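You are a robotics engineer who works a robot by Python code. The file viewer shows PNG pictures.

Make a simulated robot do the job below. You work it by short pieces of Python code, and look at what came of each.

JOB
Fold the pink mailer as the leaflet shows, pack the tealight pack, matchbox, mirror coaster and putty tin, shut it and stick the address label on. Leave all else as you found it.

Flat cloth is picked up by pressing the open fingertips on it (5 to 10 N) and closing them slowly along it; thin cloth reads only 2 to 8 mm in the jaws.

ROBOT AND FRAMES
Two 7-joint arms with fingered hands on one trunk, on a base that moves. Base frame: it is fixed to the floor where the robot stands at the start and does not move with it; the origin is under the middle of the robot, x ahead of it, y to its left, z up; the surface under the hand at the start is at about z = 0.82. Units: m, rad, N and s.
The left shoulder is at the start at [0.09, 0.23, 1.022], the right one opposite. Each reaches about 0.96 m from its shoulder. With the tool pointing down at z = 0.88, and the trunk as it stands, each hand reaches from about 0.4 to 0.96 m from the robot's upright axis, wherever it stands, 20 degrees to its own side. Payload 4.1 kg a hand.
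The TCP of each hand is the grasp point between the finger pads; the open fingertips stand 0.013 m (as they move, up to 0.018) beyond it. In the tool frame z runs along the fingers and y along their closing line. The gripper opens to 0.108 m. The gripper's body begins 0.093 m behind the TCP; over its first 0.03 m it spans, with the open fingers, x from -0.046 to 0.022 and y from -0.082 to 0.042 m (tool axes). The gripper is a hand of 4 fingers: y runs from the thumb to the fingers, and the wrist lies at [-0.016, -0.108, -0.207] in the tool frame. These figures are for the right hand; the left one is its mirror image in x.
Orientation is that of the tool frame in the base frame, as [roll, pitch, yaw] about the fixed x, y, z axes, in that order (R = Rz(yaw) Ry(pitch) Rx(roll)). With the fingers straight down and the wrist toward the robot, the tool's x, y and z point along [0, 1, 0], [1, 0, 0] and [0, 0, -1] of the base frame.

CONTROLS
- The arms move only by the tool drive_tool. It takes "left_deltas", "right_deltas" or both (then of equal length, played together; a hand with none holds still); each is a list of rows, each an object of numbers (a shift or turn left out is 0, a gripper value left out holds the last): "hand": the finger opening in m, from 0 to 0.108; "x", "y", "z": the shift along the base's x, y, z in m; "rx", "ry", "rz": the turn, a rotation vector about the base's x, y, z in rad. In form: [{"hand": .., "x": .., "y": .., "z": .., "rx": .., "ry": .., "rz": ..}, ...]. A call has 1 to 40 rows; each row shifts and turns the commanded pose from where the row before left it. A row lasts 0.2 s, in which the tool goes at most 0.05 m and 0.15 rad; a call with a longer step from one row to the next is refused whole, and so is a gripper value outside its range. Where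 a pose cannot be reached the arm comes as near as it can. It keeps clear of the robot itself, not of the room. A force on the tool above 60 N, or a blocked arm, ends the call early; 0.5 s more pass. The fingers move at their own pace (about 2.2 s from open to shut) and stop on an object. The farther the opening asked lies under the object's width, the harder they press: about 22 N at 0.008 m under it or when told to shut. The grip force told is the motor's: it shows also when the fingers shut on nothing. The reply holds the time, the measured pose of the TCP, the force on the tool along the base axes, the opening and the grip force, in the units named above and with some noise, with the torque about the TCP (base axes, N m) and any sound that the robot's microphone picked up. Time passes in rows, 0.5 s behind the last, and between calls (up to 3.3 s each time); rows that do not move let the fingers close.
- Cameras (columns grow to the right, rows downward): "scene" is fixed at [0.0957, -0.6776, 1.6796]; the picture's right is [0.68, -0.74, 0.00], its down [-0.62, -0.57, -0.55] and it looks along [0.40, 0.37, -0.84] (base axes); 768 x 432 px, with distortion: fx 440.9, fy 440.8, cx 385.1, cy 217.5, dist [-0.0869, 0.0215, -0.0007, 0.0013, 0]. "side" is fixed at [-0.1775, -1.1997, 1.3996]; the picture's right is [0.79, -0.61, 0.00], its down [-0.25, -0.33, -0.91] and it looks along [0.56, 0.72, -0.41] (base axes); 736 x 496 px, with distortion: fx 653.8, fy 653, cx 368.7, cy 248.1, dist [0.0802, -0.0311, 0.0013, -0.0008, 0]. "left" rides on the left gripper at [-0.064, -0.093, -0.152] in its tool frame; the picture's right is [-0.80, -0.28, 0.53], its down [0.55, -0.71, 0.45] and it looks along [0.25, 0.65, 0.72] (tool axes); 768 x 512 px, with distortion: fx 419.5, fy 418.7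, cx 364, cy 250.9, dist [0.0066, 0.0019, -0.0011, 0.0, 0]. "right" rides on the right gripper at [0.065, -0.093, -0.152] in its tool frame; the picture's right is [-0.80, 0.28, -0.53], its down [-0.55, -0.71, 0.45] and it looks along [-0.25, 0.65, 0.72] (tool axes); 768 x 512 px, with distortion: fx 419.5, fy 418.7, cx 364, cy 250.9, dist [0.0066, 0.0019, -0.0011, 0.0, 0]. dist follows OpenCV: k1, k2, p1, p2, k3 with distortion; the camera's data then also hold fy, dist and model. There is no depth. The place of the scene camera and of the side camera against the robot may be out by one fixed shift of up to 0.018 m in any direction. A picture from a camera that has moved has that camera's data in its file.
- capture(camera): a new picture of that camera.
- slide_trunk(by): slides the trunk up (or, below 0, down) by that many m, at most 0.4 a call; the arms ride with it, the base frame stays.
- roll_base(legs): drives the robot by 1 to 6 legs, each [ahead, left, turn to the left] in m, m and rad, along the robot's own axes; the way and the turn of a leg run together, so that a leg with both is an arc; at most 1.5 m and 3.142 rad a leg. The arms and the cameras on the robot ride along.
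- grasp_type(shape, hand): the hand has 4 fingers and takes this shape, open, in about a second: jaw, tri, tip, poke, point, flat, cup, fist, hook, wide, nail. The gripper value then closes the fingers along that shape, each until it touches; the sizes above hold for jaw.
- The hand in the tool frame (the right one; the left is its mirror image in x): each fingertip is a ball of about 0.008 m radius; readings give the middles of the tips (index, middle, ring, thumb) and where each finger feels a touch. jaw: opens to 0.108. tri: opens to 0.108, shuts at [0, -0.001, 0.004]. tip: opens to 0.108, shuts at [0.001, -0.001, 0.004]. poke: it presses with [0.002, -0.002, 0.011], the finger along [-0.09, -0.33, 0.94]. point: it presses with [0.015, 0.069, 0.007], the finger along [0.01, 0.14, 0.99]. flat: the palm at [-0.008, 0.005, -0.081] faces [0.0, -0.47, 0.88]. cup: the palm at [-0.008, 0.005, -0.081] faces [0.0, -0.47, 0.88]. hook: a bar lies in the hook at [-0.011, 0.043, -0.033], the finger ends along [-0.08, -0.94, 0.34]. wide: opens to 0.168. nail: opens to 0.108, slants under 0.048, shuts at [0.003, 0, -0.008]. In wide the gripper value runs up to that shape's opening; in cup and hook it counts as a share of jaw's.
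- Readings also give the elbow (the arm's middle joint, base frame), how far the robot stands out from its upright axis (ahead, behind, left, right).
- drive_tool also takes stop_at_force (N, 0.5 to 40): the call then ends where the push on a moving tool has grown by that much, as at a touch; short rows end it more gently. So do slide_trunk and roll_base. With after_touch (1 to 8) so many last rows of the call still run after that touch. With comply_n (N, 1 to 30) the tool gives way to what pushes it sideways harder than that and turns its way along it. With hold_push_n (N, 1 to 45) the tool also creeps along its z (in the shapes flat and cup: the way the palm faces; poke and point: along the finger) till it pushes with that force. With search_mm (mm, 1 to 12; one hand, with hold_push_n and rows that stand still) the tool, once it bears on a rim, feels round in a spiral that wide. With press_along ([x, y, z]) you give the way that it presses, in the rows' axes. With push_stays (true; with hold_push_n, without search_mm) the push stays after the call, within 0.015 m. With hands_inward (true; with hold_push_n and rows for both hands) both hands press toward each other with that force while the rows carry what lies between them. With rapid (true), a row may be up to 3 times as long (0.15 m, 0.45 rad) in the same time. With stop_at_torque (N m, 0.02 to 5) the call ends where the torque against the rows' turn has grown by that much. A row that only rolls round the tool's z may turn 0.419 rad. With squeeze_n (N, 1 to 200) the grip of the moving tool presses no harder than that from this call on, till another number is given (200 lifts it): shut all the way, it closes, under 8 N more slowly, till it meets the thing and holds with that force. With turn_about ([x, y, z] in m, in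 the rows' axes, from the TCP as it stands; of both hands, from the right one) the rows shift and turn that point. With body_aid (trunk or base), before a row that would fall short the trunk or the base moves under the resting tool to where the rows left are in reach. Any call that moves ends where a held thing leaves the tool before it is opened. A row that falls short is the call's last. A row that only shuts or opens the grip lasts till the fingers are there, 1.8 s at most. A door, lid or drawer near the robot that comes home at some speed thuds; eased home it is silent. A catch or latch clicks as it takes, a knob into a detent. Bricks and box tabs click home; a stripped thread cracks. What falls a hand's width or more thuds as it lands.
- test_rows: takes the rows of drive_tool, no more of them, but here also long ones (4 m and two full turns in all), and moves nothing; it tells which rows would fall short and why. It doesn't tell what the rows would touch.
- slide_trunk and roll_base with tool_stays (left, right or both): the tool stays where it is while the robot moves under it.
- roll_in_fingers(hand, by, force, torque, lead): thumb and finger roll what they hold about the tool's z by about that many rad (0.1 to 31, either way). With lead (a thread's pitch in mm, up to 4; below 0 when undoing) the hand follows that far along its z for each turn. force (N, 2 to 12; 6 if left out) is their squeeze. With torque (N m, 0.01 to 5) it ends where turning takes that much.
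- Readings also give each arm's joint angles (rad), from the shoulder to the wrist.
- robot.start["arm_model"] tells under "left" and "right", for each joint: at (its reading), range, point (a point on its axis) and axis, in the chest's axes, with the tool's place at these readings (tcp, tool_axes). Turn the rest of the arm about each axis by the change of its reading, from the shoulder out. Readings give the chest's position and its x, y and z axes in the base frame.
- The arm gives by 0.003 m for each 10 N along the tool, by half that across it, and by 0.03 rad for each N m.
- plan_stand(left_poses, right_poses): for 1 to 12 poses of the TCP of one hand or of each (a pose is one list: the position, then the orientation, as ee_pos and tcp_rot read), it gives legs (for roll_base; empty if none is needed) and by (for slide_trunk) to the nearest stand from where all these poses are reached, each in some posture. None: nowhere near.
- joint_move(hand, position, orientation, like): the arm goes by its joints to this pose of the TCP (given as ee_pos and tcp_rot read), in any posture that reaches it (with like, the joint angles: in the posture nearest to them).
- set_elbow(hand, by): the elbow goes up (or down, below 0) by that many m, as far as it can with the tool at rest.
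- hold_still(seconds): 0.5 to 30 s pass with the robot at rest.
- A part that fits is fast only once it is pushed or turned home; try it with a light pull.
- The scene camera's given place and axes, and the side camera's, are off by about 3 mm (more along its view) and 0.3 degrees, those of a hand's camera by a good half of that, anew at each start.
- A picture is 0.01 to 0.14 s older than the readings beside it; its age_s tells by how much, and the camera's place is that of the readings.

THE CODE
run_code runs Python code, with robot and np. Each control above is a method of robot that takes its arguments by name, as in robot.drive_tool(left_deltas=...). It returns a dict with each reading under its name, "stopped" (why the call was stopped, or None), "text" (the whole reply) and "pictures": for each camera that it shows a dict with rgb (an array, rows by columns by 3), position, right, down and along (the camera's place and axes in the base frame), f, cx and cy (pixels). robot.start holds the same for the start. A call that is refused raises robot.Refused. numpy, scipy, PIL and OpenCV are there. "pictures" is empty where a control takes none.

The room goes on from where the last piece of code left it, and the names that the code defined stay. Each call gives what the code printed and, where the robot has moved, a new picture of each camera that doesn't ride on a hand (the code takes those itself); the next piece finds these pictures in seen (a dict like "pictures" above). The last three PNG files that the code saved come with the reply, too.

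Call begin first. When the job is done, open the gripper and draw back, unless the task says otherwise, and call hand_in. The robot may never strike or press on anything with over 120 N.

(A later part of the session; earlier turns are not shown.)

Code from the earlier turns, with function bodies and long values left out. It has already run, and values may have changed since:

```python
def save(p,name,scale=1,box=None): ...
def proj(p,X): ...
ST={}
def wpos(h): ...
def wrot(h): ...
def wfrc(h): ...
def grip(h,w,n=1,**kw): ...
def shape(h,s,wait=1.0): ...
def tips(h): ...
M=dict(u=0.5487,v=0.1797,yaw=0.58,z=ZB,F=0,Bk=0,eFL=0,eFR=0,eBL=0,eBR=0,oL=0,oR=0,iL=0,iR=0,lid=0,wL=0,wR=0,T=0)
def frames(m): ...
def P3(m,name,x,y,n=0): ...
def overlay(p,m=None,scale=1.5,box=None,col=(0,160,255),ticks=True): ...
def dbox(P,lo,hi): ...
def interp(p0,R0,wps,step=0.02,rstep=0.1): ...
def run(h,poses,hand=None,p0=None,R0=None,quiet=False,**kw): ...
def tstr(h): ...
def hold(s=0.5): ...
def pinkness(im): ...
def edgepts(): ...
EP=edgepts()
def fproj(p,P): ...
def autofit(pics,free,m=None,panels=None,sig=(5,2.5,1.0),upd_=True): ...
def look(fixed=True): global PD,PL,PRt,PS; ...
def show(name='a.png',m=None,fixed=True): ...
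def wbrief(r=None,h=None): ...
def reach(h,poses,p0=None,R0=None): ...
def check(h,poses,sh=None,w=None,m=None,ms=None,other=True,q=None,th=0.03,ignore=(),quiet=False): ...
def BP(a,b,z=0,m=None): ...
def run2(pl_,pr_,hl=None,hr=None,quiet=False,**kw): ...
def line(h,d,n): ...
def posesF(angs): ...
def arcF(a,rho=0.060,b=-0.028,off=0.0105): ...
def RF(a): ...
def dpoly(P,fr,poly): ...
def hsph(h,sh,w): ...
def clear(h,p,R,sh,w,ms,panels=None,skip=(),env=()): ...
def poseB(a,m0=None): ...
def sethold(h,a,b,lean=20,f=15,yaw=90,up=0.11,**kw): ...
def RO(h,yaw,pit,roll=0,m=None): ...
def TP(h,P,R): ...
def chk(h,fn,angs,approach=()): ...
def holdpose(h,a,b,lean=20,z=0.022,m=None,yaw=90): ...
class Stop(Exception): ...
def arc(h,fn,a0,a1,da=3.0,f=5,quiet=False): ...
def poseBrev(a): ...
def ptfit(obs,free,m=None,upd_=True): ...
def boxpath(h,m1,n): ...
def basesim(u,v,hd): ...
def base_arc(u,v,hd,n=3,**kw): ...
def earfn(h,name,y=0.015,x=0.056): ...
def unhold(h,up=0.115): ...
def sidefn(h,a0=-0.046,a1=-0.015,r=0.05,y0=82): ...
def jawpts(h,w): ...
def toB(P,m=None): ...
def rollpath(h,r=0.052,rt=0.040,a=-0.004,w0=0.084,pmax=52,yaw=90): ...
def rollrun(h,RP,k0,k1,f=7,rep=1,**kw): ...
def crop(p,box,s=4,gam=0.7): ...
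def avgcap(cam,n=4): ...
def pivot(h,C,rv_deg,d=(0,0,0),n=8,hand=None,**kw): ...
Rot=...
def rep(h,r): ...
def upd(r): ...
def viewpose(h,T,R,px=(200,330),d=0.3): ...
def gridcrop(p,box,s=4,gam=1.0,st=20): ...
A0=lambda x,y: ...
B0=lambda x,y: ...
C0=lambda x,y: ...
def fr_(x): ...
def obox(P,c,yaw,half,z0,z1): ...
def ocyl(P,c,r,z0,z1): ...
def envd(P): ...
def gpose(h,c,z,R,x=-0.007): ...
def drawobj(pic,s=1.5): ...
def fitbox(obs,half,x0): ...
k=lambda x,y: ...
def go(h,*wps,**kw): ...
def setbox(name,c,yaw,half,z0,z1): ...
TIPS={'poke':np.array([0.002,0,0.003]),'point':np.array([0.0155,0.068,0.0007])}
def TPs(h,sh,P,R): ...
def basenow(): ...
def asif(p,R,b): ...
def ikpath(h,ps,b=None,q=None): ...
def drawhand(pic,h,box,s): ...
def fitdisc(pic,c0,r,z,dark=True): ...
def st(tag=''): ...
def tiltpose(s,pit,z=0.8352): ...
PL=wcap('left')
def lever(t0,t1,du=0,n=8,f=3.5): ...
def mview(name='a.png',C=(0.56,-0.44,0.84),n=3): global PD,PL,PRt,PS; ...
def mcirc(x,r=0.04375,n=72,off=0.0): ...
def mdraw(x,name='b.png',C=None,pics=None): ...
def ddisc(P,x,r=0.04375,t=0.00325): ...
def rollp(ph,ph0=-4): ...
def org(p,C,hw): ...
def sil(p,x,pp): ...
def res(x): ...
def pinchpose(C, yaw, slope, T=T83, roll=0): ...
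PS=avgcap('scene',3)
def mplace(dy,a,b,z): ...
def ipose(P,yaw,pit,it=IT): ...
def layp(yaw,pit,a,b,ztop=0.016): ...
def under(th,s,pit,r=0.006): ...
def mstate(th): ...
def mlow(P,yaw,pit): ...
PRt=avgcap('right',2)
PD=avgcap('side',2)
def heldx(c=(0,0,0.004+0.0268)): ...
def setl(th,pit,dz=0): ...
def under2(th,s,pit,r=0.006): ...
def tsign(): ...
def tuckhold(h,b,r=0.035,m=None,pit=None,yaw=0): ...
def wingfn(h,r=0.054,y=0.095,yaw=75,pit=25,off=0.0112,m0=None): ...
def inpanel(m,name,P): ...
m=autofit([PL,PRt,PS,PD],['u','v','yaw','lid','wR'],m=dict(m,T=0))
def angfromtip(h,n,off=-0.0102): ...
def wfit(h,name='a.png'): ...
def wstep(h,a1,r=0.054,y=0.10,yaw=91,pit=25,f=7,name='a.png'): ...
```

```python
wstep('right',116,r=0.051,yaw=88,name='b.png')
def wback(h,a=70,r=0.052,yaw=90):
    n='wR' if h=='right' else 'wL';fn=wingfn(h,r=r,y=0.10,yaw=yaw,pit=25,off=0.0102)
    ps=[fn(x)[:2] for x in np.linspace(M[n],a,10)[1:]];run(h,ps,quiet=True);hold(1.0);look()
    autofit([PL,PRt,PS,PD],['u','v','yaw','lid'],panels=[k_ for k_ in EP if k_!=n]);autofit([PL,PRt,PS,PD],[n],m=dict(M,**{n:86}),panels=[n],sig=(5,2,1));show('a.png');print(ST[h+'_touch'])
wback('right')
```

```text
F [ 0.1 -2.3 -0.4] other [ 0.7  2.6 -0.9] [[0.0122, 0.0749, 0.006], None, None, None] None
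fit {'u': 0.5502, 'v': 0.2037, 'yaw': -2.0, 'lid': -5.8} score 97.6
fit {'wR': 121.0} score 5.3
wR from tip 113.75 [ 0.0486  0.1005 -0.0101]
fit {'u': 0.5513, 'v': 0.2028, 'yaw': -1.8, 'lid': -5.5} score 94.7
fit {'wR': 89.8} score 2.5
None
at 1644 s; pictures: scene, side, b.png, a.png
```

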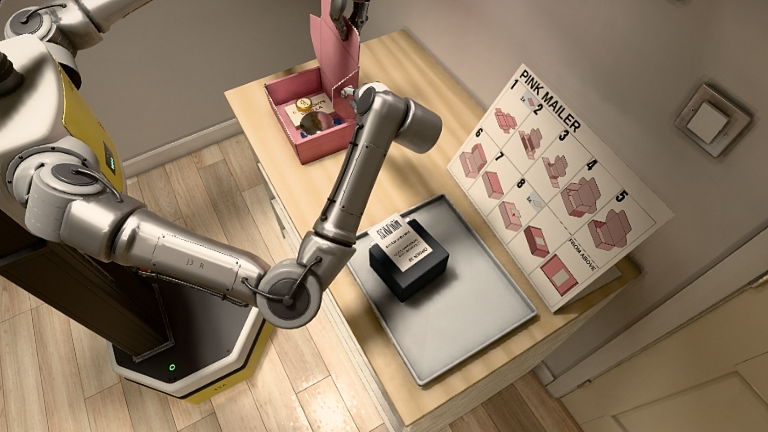

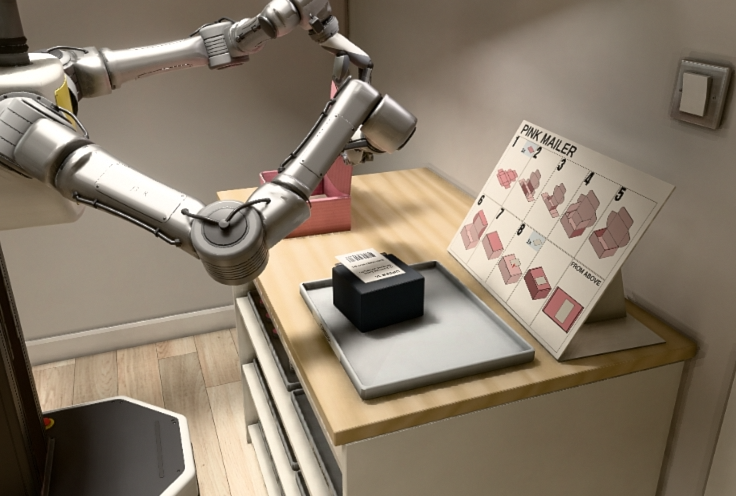

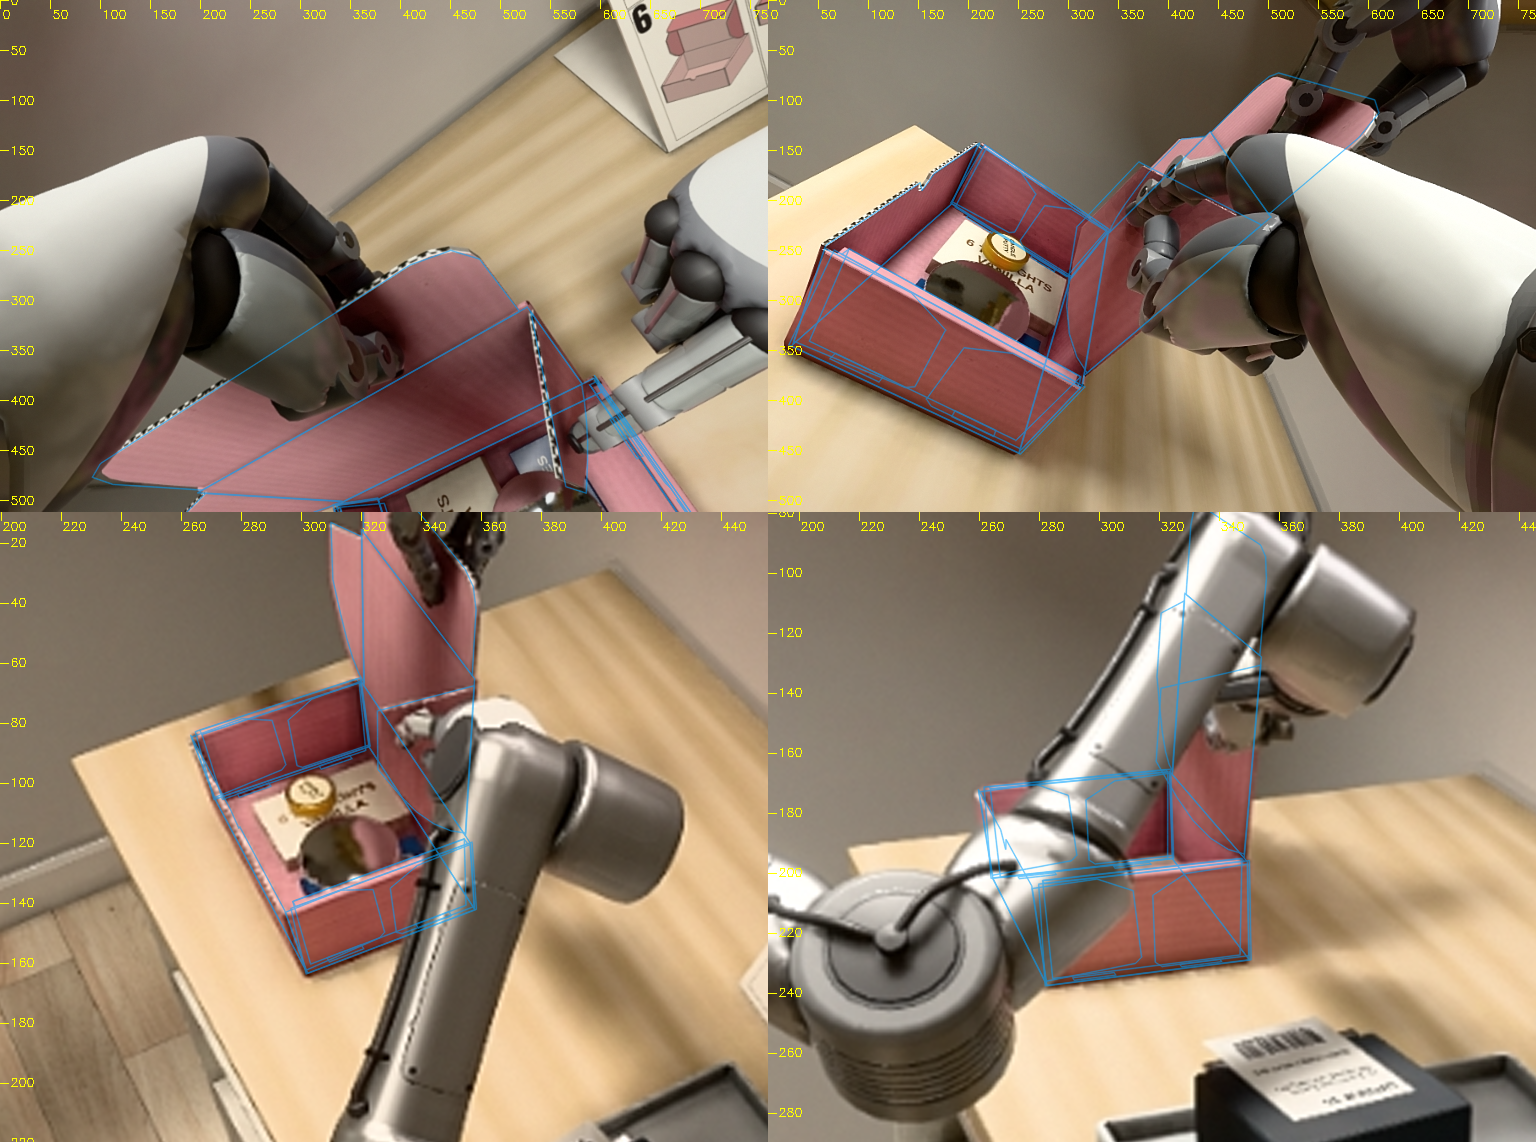

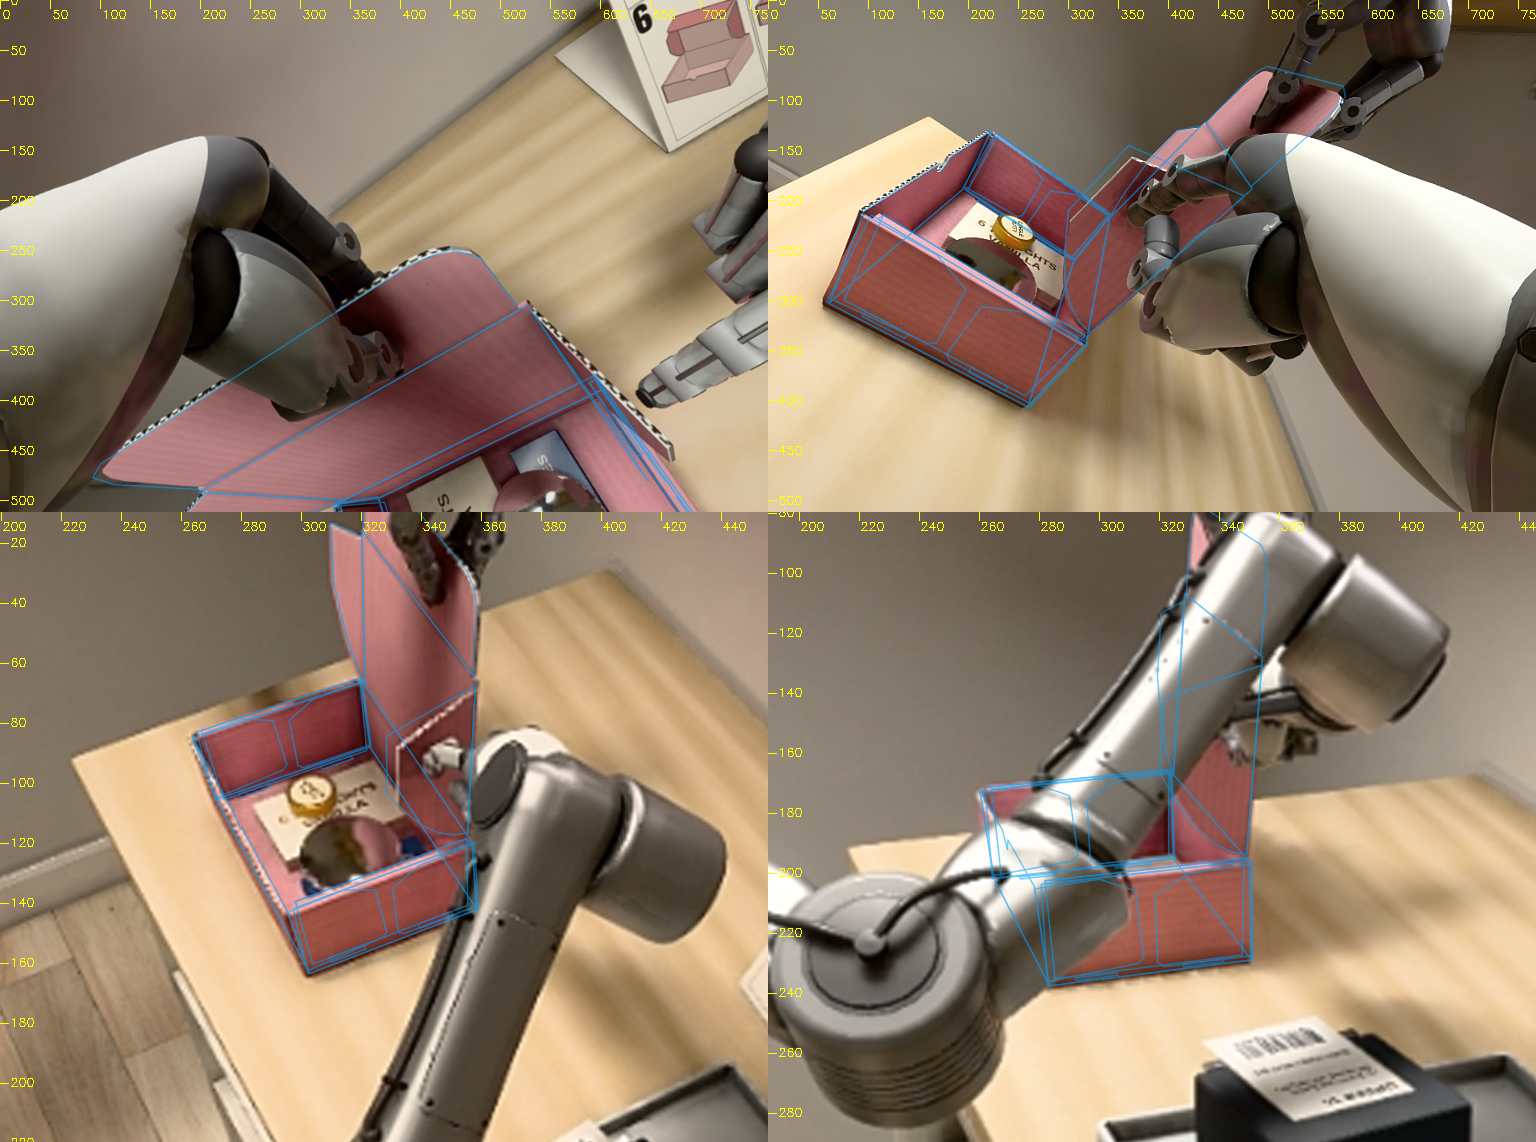

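```python
def angpx(n,pic,px,x=0.070,y=0.119,rng=(40,140),nn=-0.0014):
    A=np.arange(*rng,0.25);e=[np.linalg.norm(proj(pic,P3(dict(M,**{n:a}),n,x,y,nn)[None])[0]-px) for a in A];return float(A[np.argmin(e)]),round(min(e),1)
print(angpx('wR',PL,(671,446)),angpx('wR',PRt,(1133-768,158)),angpx('wR',PS,(200+397/3,10+(748-512)/3)))
M['wR']=77
save(np.hstack([gridcrop(PL,(500,280,756,500),3),overlay(PL,M,3,(500,280,756,500))]),'a.png')
```

```text
(78.5, np.float64(6.6)) (73.75, np.float64(1.7)) (77.0, np.float64(0.1))
at 1644 s; pictures: a.png
```

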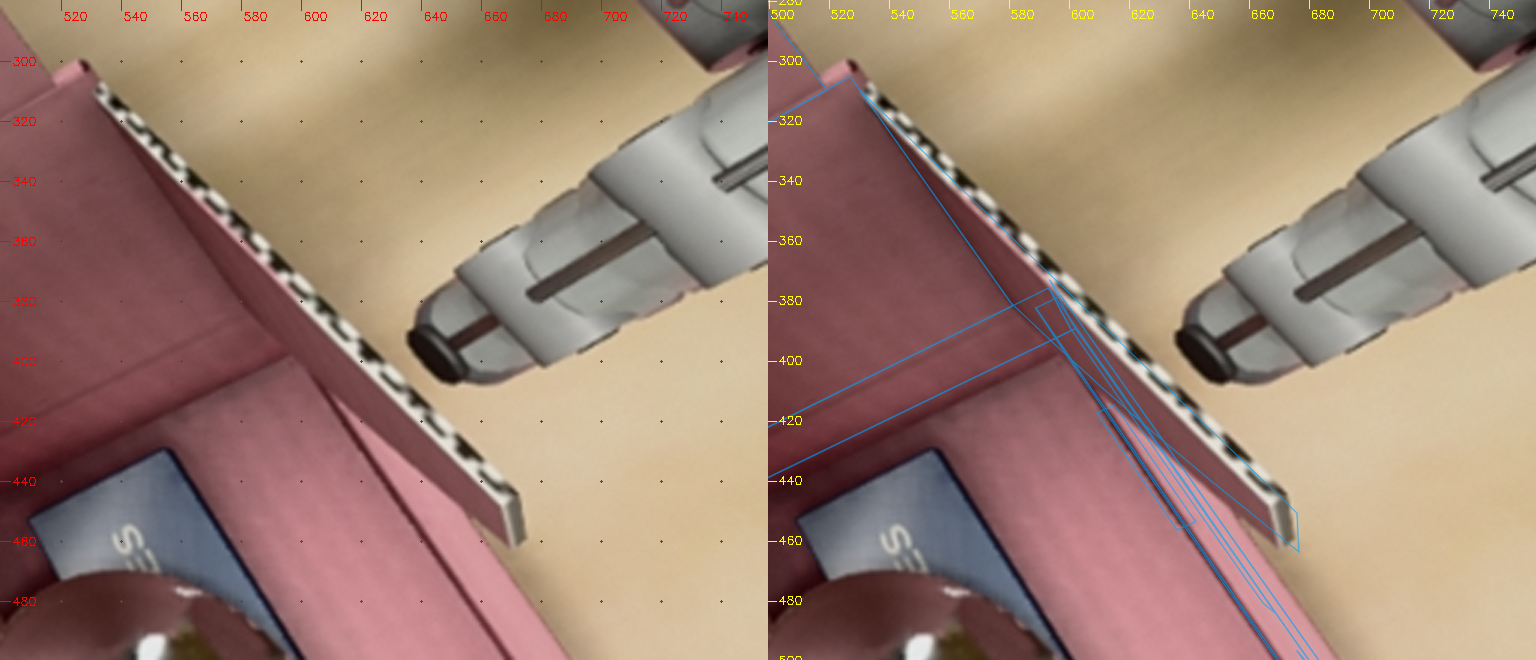

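```python
M['wR']=70
wstep('right',112,r=0.053,yaw=88,name='b.png');wstep('right',126,r=0.054,yaw=82,name='b.png')
```

```text
F [-0.6 -1.7  0. ] other [0.2 2.  0.6] [[0.0124, 0.0748, 0.0049], None, None, None] None
fit {'u': 0.5515, 'v': 0.2009, 'yaw': -0.8, 'lid': -6.9} score 85.2
fit {'wR': 101.4} score 4.9
wR from tip 109.75 [ 0.0581  0.1004 -0.0101]
F [-1.  -0.9 -0.6] other [0.8 2.  0.6] [[0.0108, 0.0736, 0.0061], None, None, None] None
fit {'u': 0.5531, 'v': 0.202, 'yaw': -0.5, 'lid': -5.8} score 101.6
fit {'wR': 122.7} score 5.2
wR from tip 125.0 [ 0.0522  0.1013 -0.0102]
at 1649 s; pictures: scene, side, b.png
```

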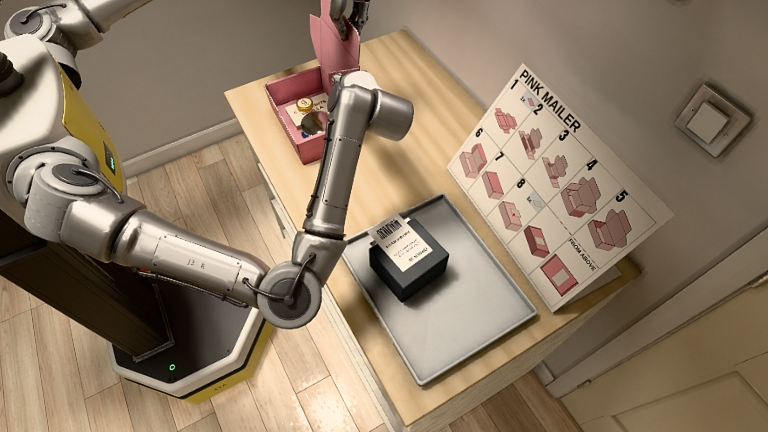

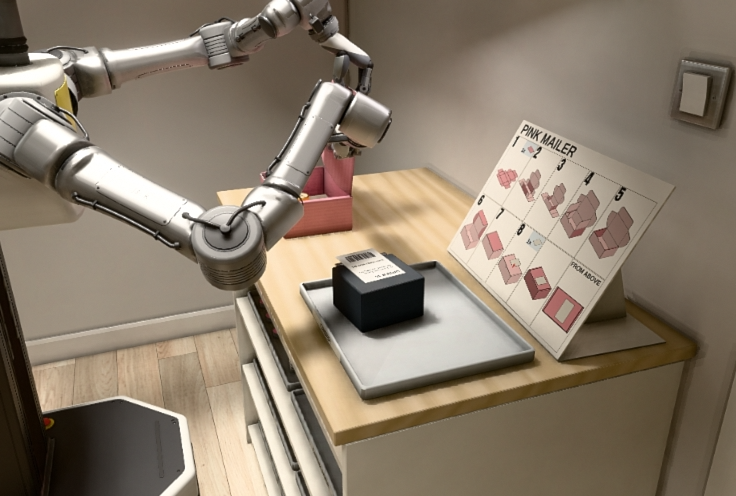

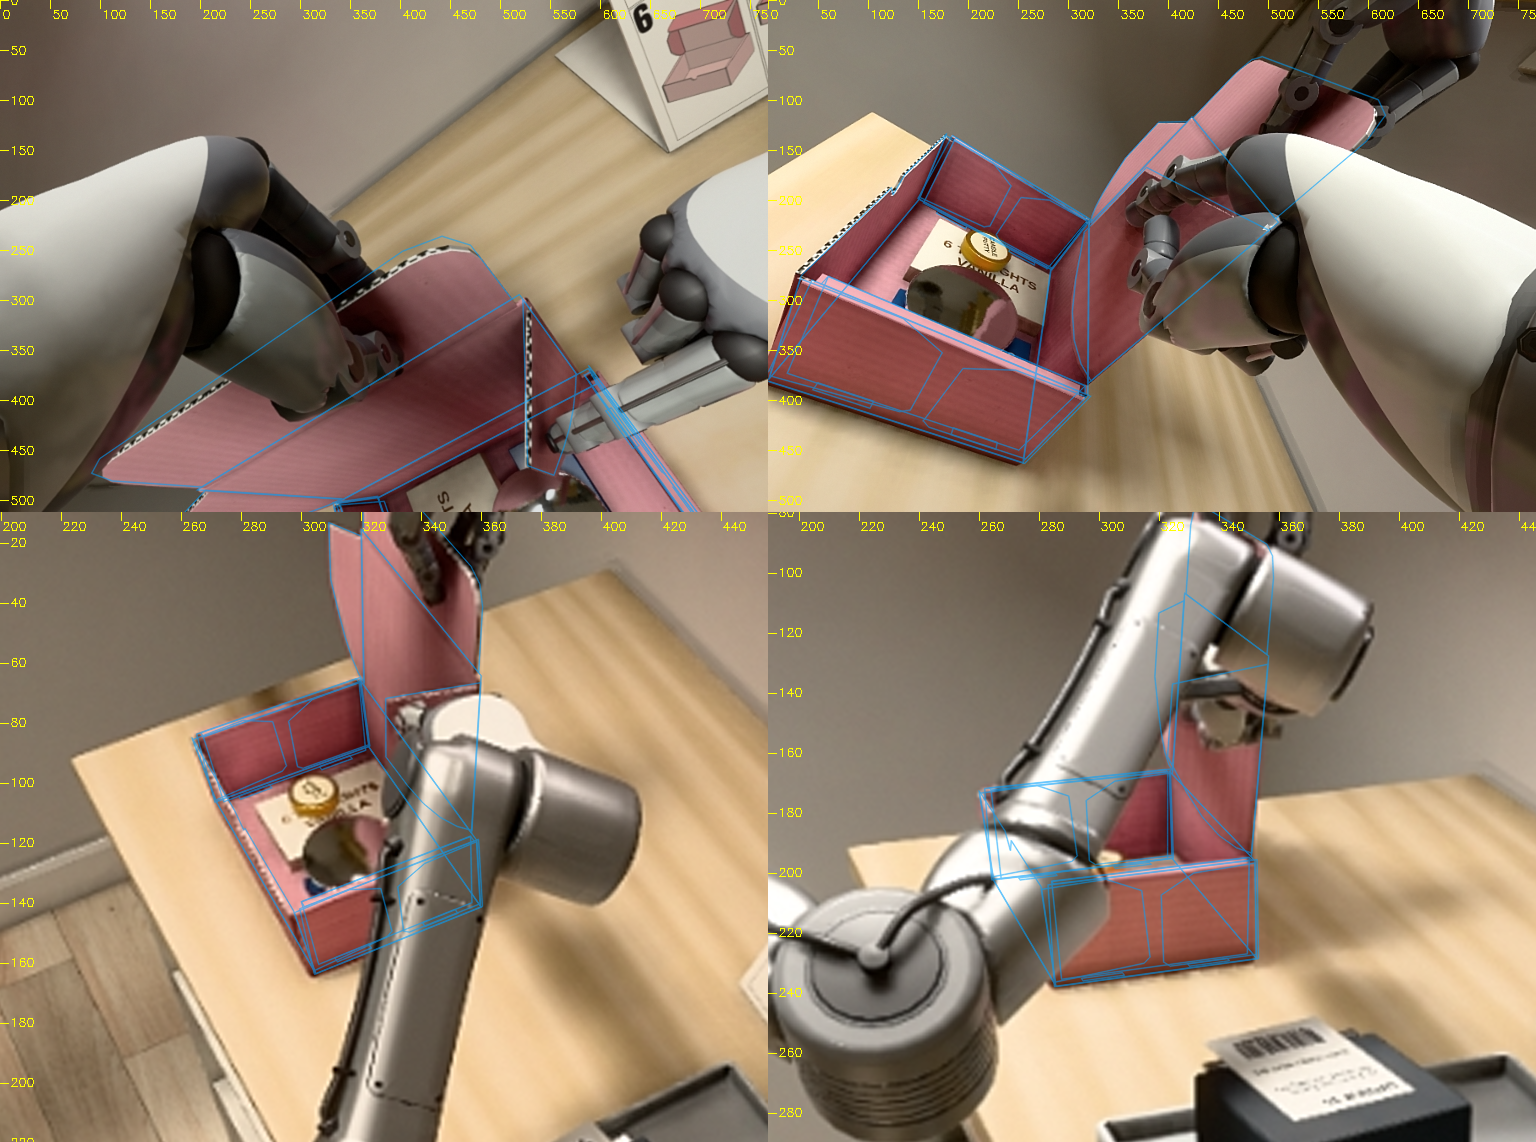

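```python
wback('right',a=72,yaw=86);M['wR']=88
save(np.hstack([gridcrop(PL,(500,280,756,500),3),overlay(PL,M,3,(500,280,756,500))]),'b.png')
```

```text
fit {'u': 0.5551, 'v': 0.2023, 'yaw': -0.8, 'lid': -5.7} score 88.4
fit {'wR': 91.0} score 8.8
None
at 1653 s; pictures: scene, side, a.png, b.png
```

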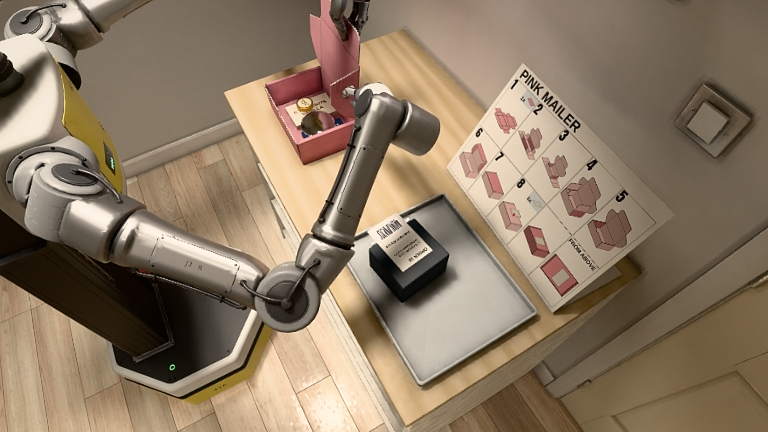

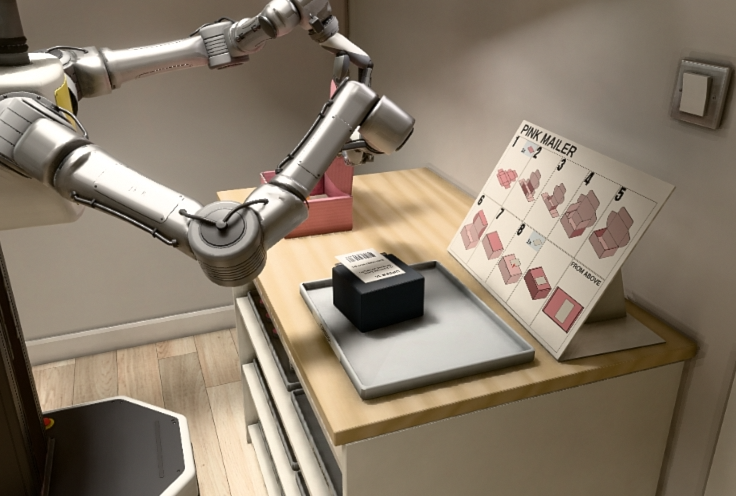

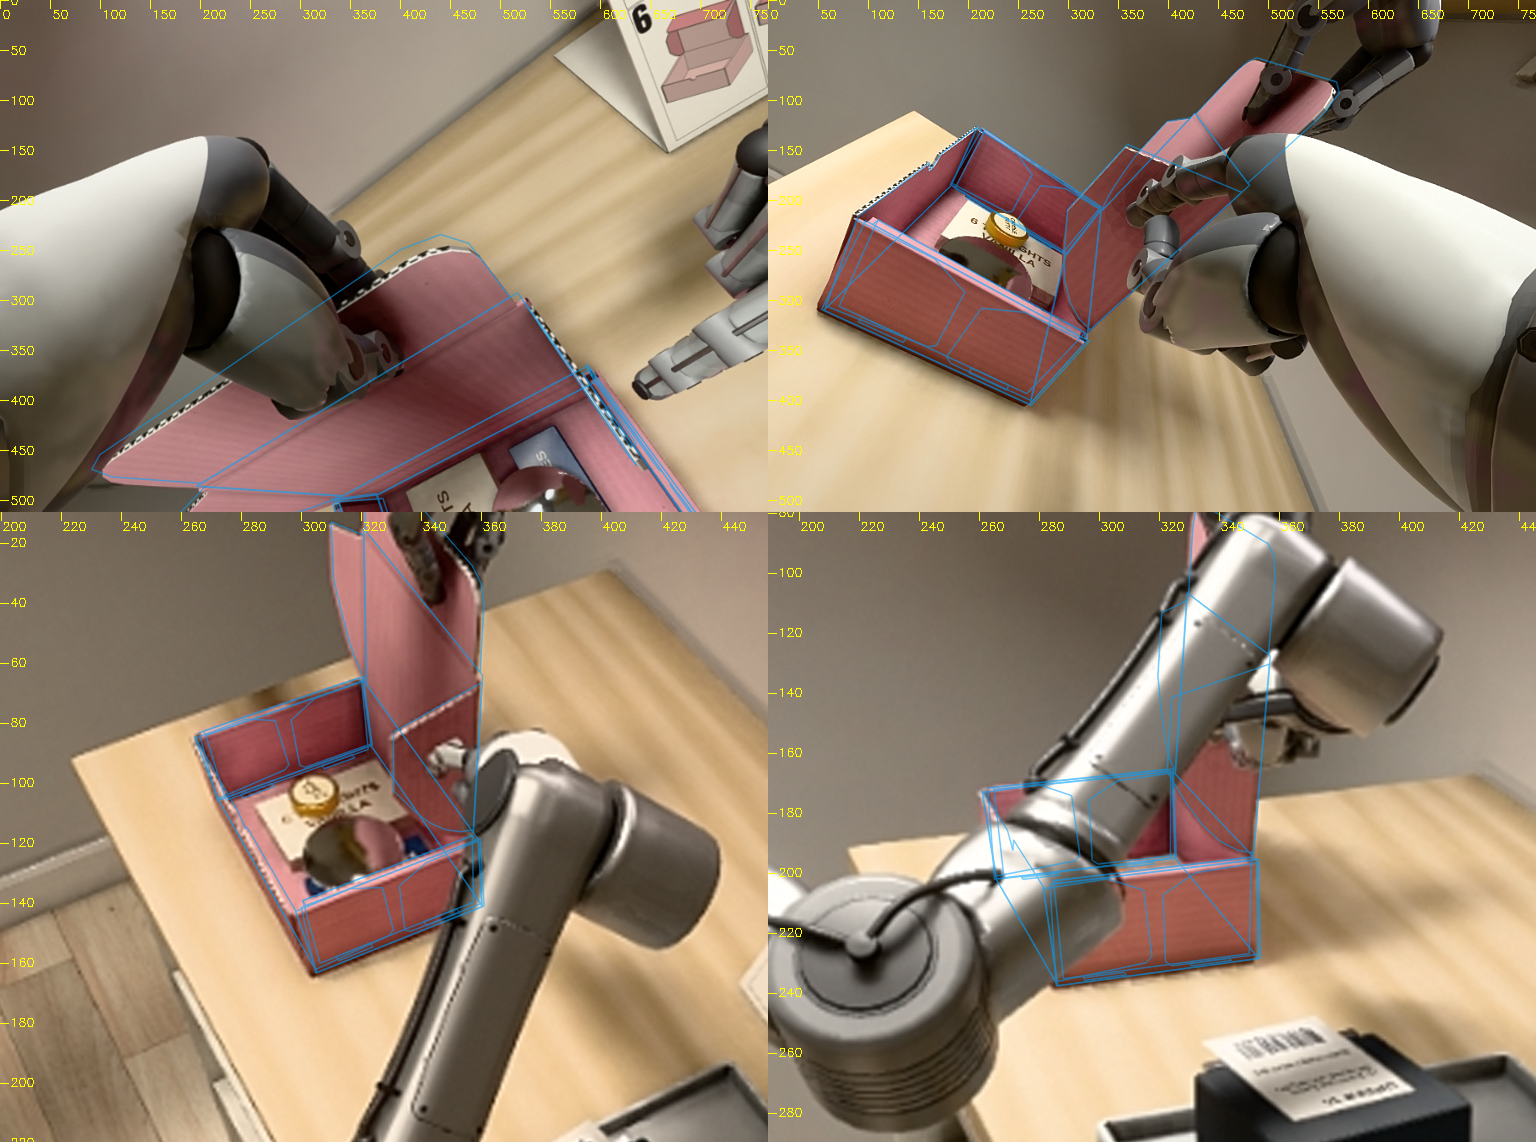

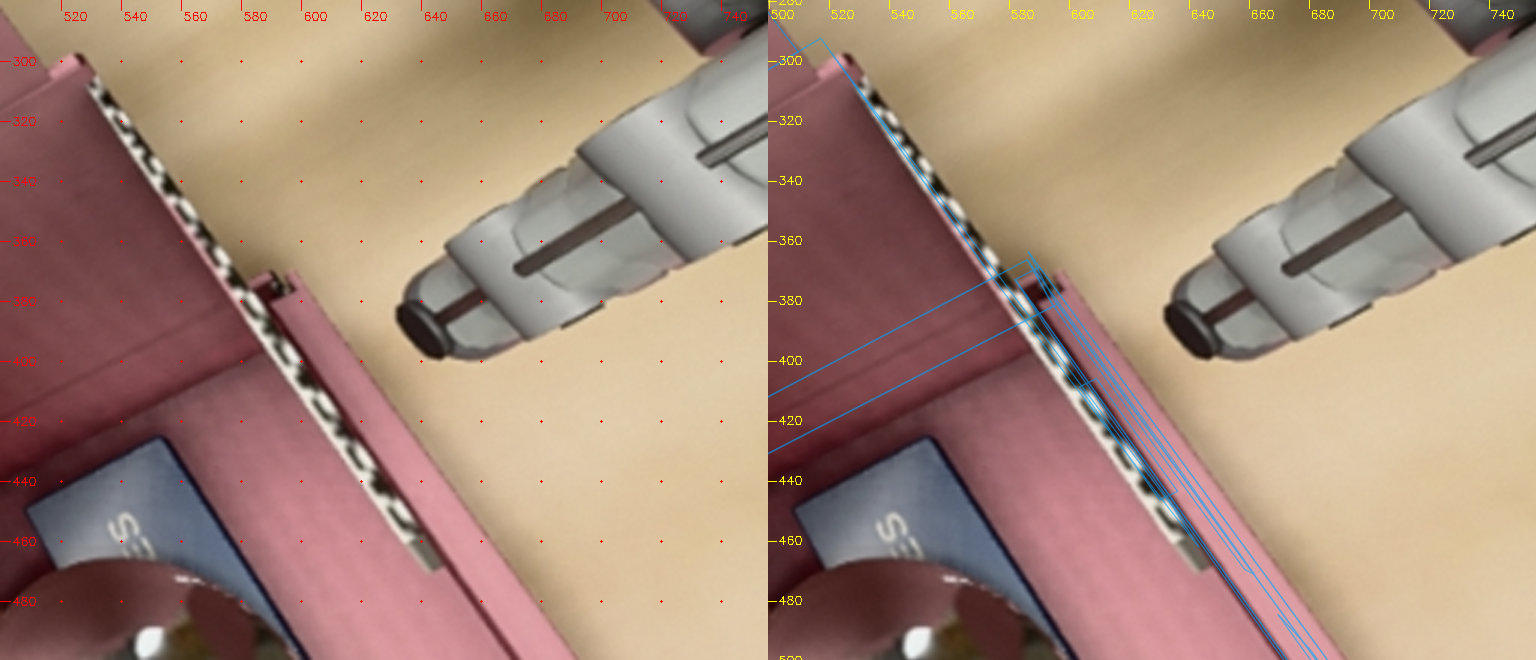

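```python
M['wR']=90
p0,R0=wpos('right'),wrot('right');go('right',(p0+[-0.01,-0.05,0.02],R0))
r=upd(robot.drive_tool(left_deltas=[{'hand':w} for w in(0.01,0.02,0.035,0.05)]));hold(0.6)
p0,R0=wpos('left'),wrot('left');go('left',(p0+[0.006,0,0.075],R0),(np.array([0.62,0.40,1.17]),RO('left',60,10)),(np.array([0.60,0.50,1.05]),RO('left',90,25)))
shape('left','point');shape('right','jaw');grip('right',0.05,1,squeeze_n=200)
look();autofit([PL,PRt,PS,PD],['u','v','yaw','lid','T'],m=dict(M,u=0.553));show('a.png')
```

```text
chk right n 2 jm 0.60  
R p [ 0.5937 -0.0449  0.9959] y [0.07 0.9  0.42] z [ 0.03  0.42 -0.91] F [-0.5 -0.1 -1.3] w 0.1036 q [ 0.83  1.   -0.26  1.65  2.08 -1.4  -0.78] touch []
  chk left n 18 jm 0.25  T:22(idx1@0)
L p [0.5974 0.4989 1.0506] y [-0.01 -0.9   0.43] z [-0.01 -0.43 -0.9 ] F [ 0.2  0.8 -0.6] w 0.0501 q [ 0.95  1.02 -0.19  1.42  2.17 -1.66 -0.87] touch []
fit {'u': 0.5512, 'v': 0.2011, 'yaw': -1.2, 'lid': -5.3, 'T': -0.8} score 162.0
at 1669 s; pictures: scene, side, a.png
```

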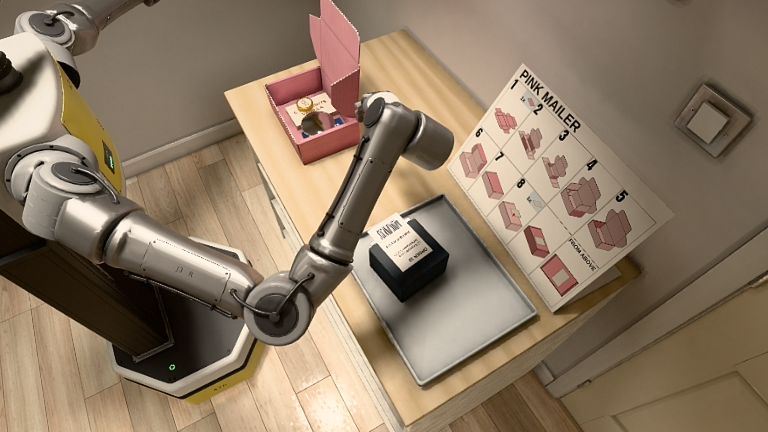

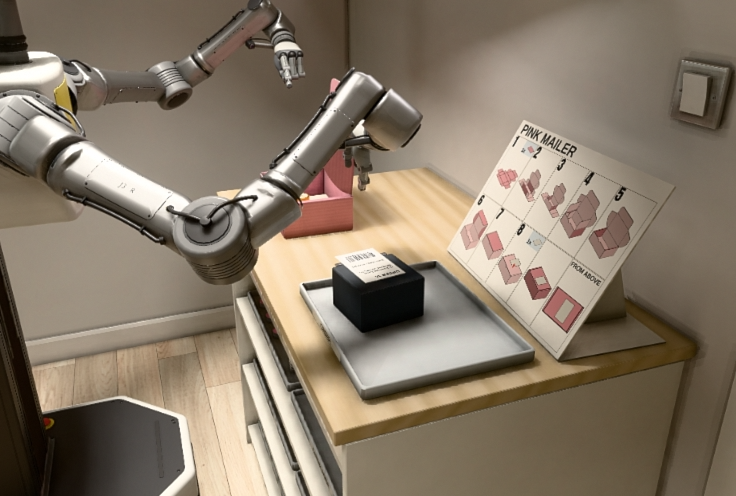

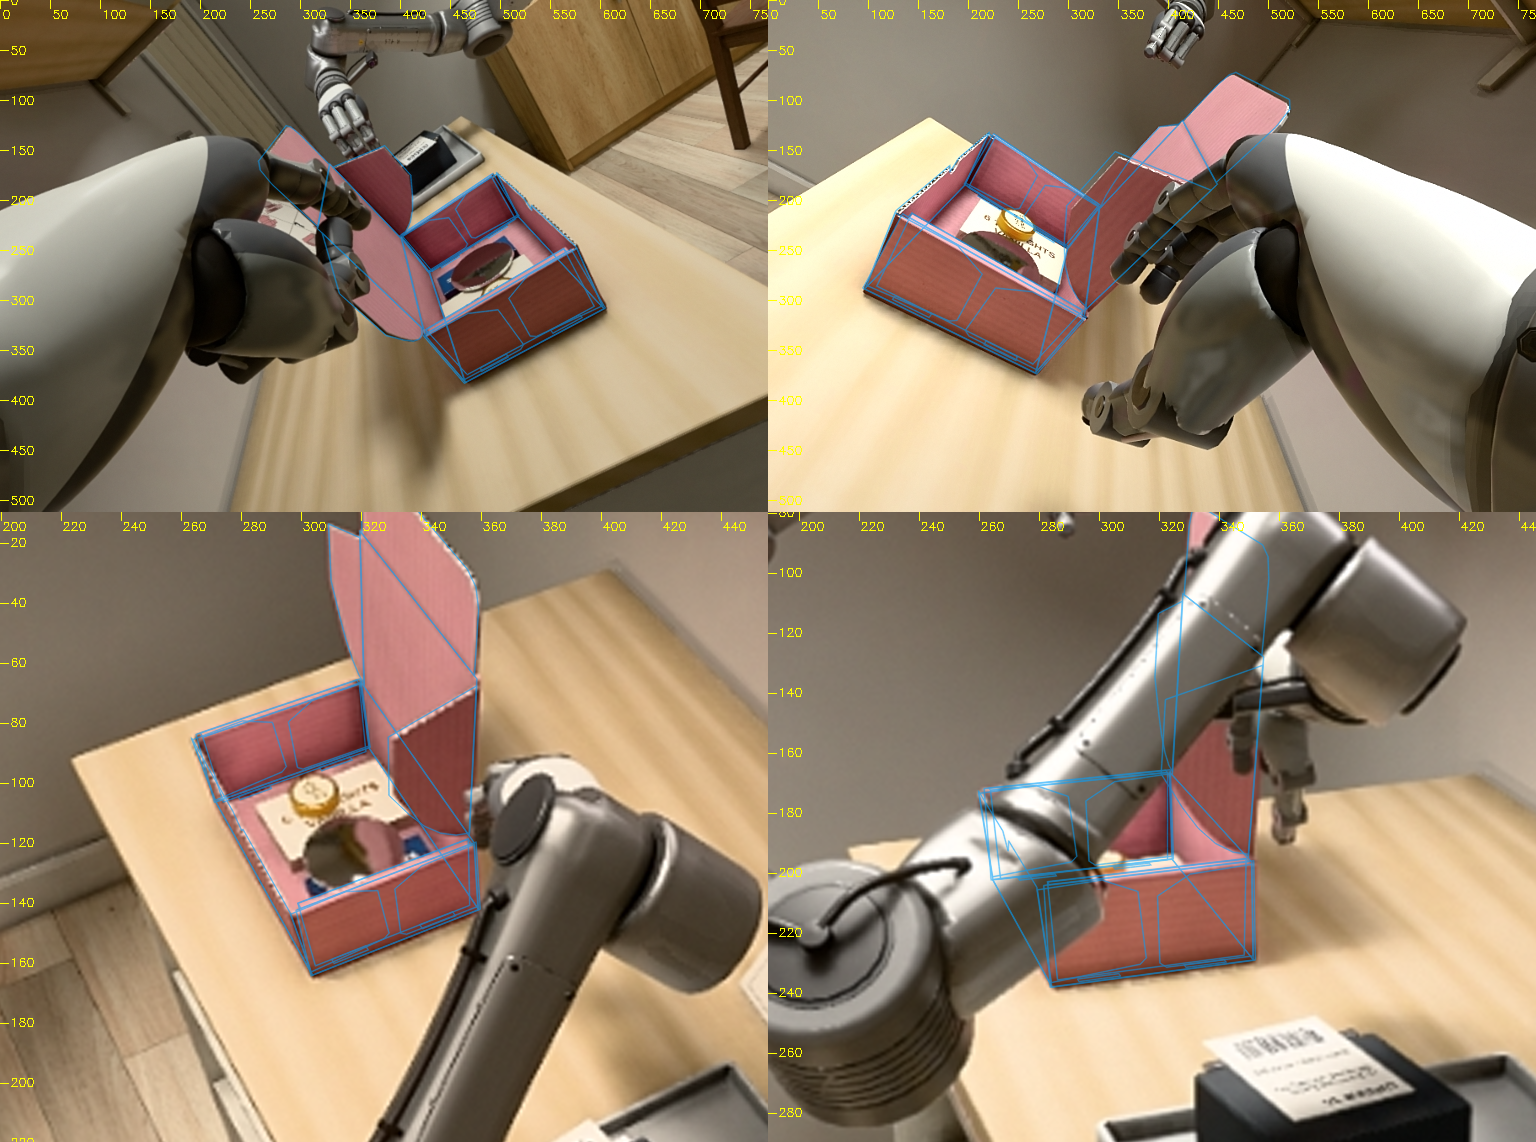

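```python
M['wR']=88
H=tuckhold('right',0.05,pit=-4,yaw=5)
go('right',(np.array([0.60,-0.06,1.12]),RO('right',70,10)),(H[0]+[-0.02,-0.15,0.10],RO('right',30,0)),(H[0]+[0.006,0,0.07],H[1]))
go('right',H,step=0.012,stop_at_force=3)
r=grip('right',0.0,1);hold(0.8);rep('right',r)
look();autofit([PL,PRt,PS,PD],['u','v','yaw','lid','T']);show('a.png')
fnL=wingfn('left',yaw=95,pit=25,y=0.10);S=fnL(-14)
go('left',(S[0]+[0.005,0.05,0.02],S[1]),S[:2],step=0.02)
chk('left',fnL,range(-14,130,10))
```

```text
chk right n 17 jm 0.30  
R p [0.6532 0.2529 1.1575] y [ 0.99  0.07 -0.07] z [-0.07 -0.01 -1.  ] F [-0.6  0.1  0.4] w 0.0499 q [ 1.76  0.49 -0.98  1.45  1.22 -1.73  1.18] touch []
  chk right n 6 jm 0.29  T:20(idx1@5)
R p [0.6493 0.2541 1.0899] y [ 1.    0.06 -0.07] z [-0.07 -0.01 -1.  ] F [ 0.1 -0.4  0.8] w 0.0499 q [ 1.65  0.5  -1.03  1.58  1.14 -1.68  1.28] touch []
w 0.0001 gf 22.0 [[0.1, 0.0645, 0.2614], [0.102, 0.0462, 0.2632], [0.0875, 0.0557, 0.2652]] F [ 0.6  0.  -0.3] other [-0.7 -0.1  0.8]  []
fit {'u': 0.5515, 'v': 0.2035, 'yaw': -1.8, 'lid': -4.5, 'T': -0.6} score 121.0
  chk left n 9 jm 0.18  wL:13(idxTIP@8)
L p [0.689  0.4154 0.9714] y [-0.11 -0.9   0.42] z [-0.05 -0.42 -0.91] F [-0.4  0.3  0. ] w 0.1035 q [ 1.14  0.72 -0.35  1.    1.99 -1.7  -1.14] touch []
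  chk left n 15 jm 0.30  wL:-2(idx1@0)
at 1683 s; pictures: scene, side, a.png
```

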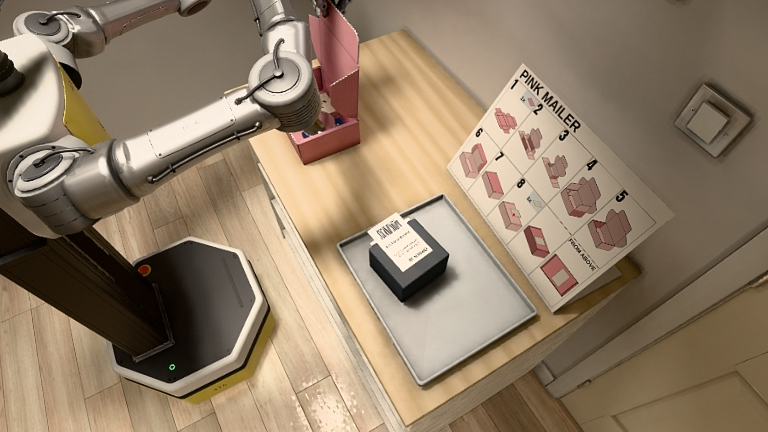

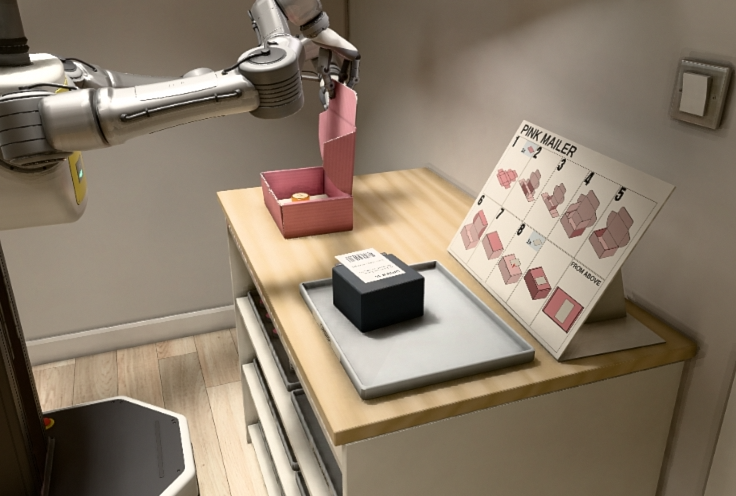

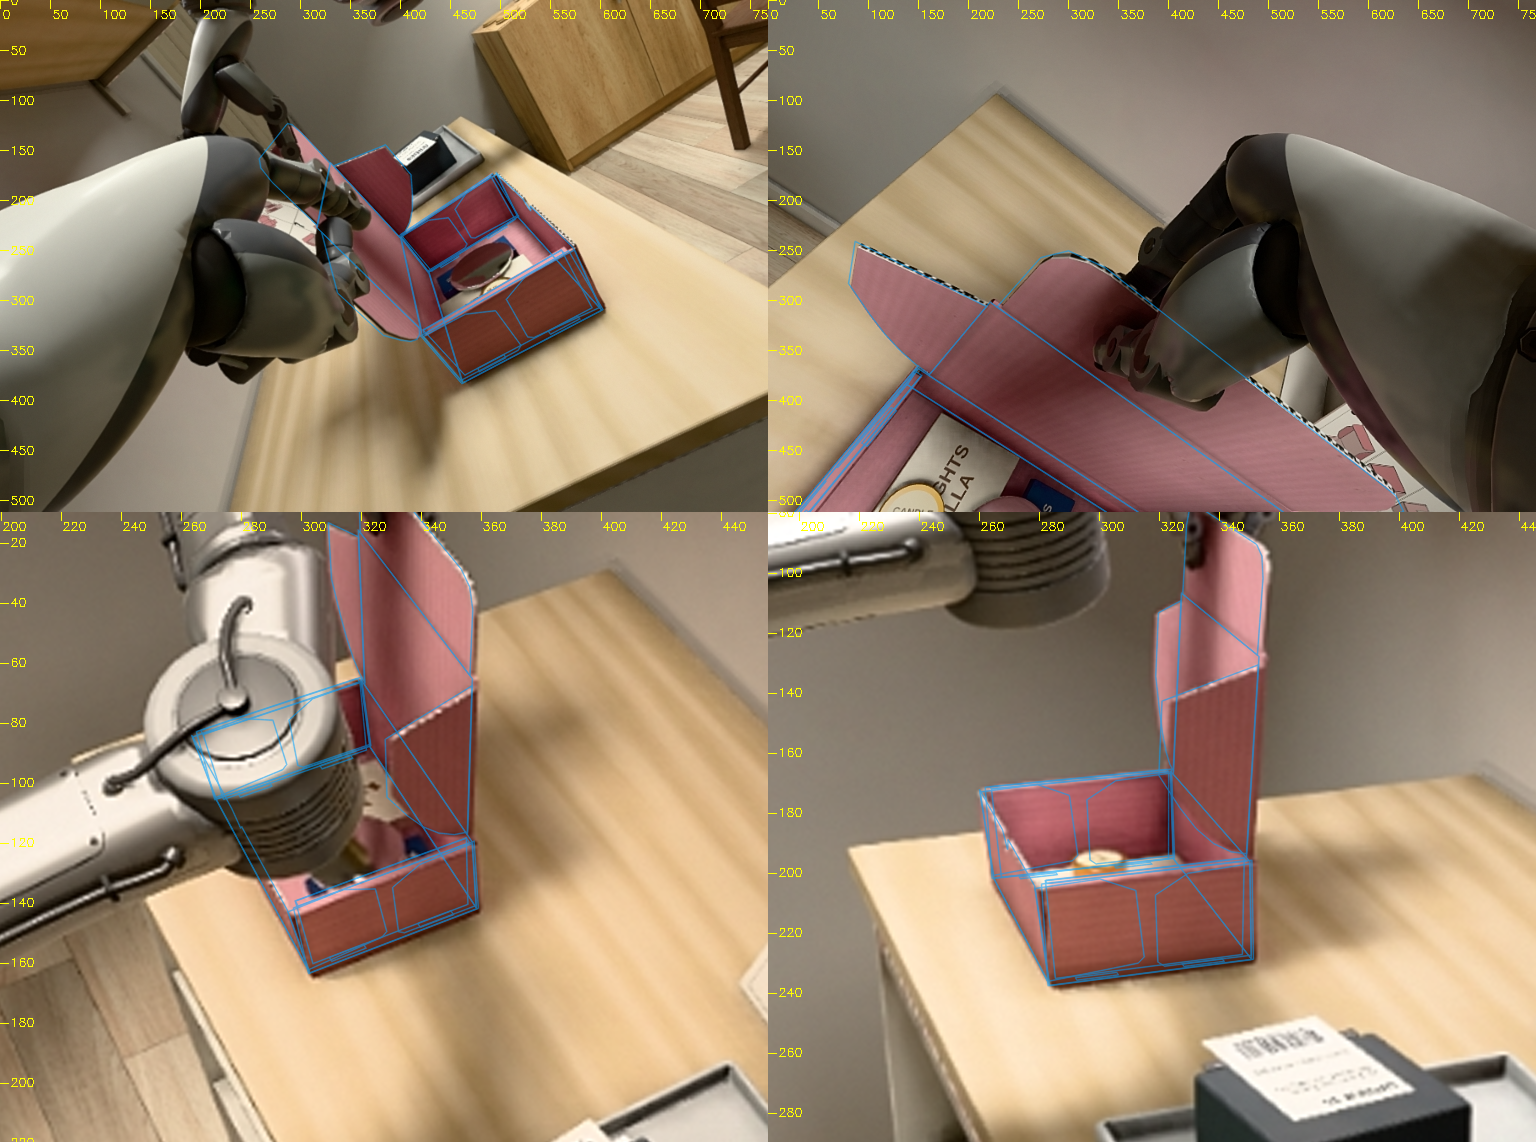

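```python
M['wL']=-14;wstep('left',30,yaw=95);wstep('left',52,r=0.055,yaw=98)
```

```text
>>> heard: click, click
F [0.4 0.3 0.1] other [-1.  -0.  -0.5] [[-0.0217, 0.0742, -0.003], None, None, None] None
fit {'u': 0.5438, 'v': 0.1949, 'yaw': 5.7, 'lid': -8.4} score 103.9
fit {'wL': 4.4} score 9.3
wL from tip 8.25 [ 0.0467  0.1011 -0.0102]
F [ 2.2  1.6 -0.7] other [-2.8 -0.3  1. ] [[-0.0208, 0.0729, 0.0062], None, None, None] None
fit {'u': 0.5333, 'v': 0.1786, 'yaw': 14.5, 'lid': -12.9} score 86.1
fit {'wL': 15.4} score 4.4
wL from tip 21.25 [ 0.0458  0.1055 -0.0103]
at 1690 s; pictures: scene, side, a.png
```

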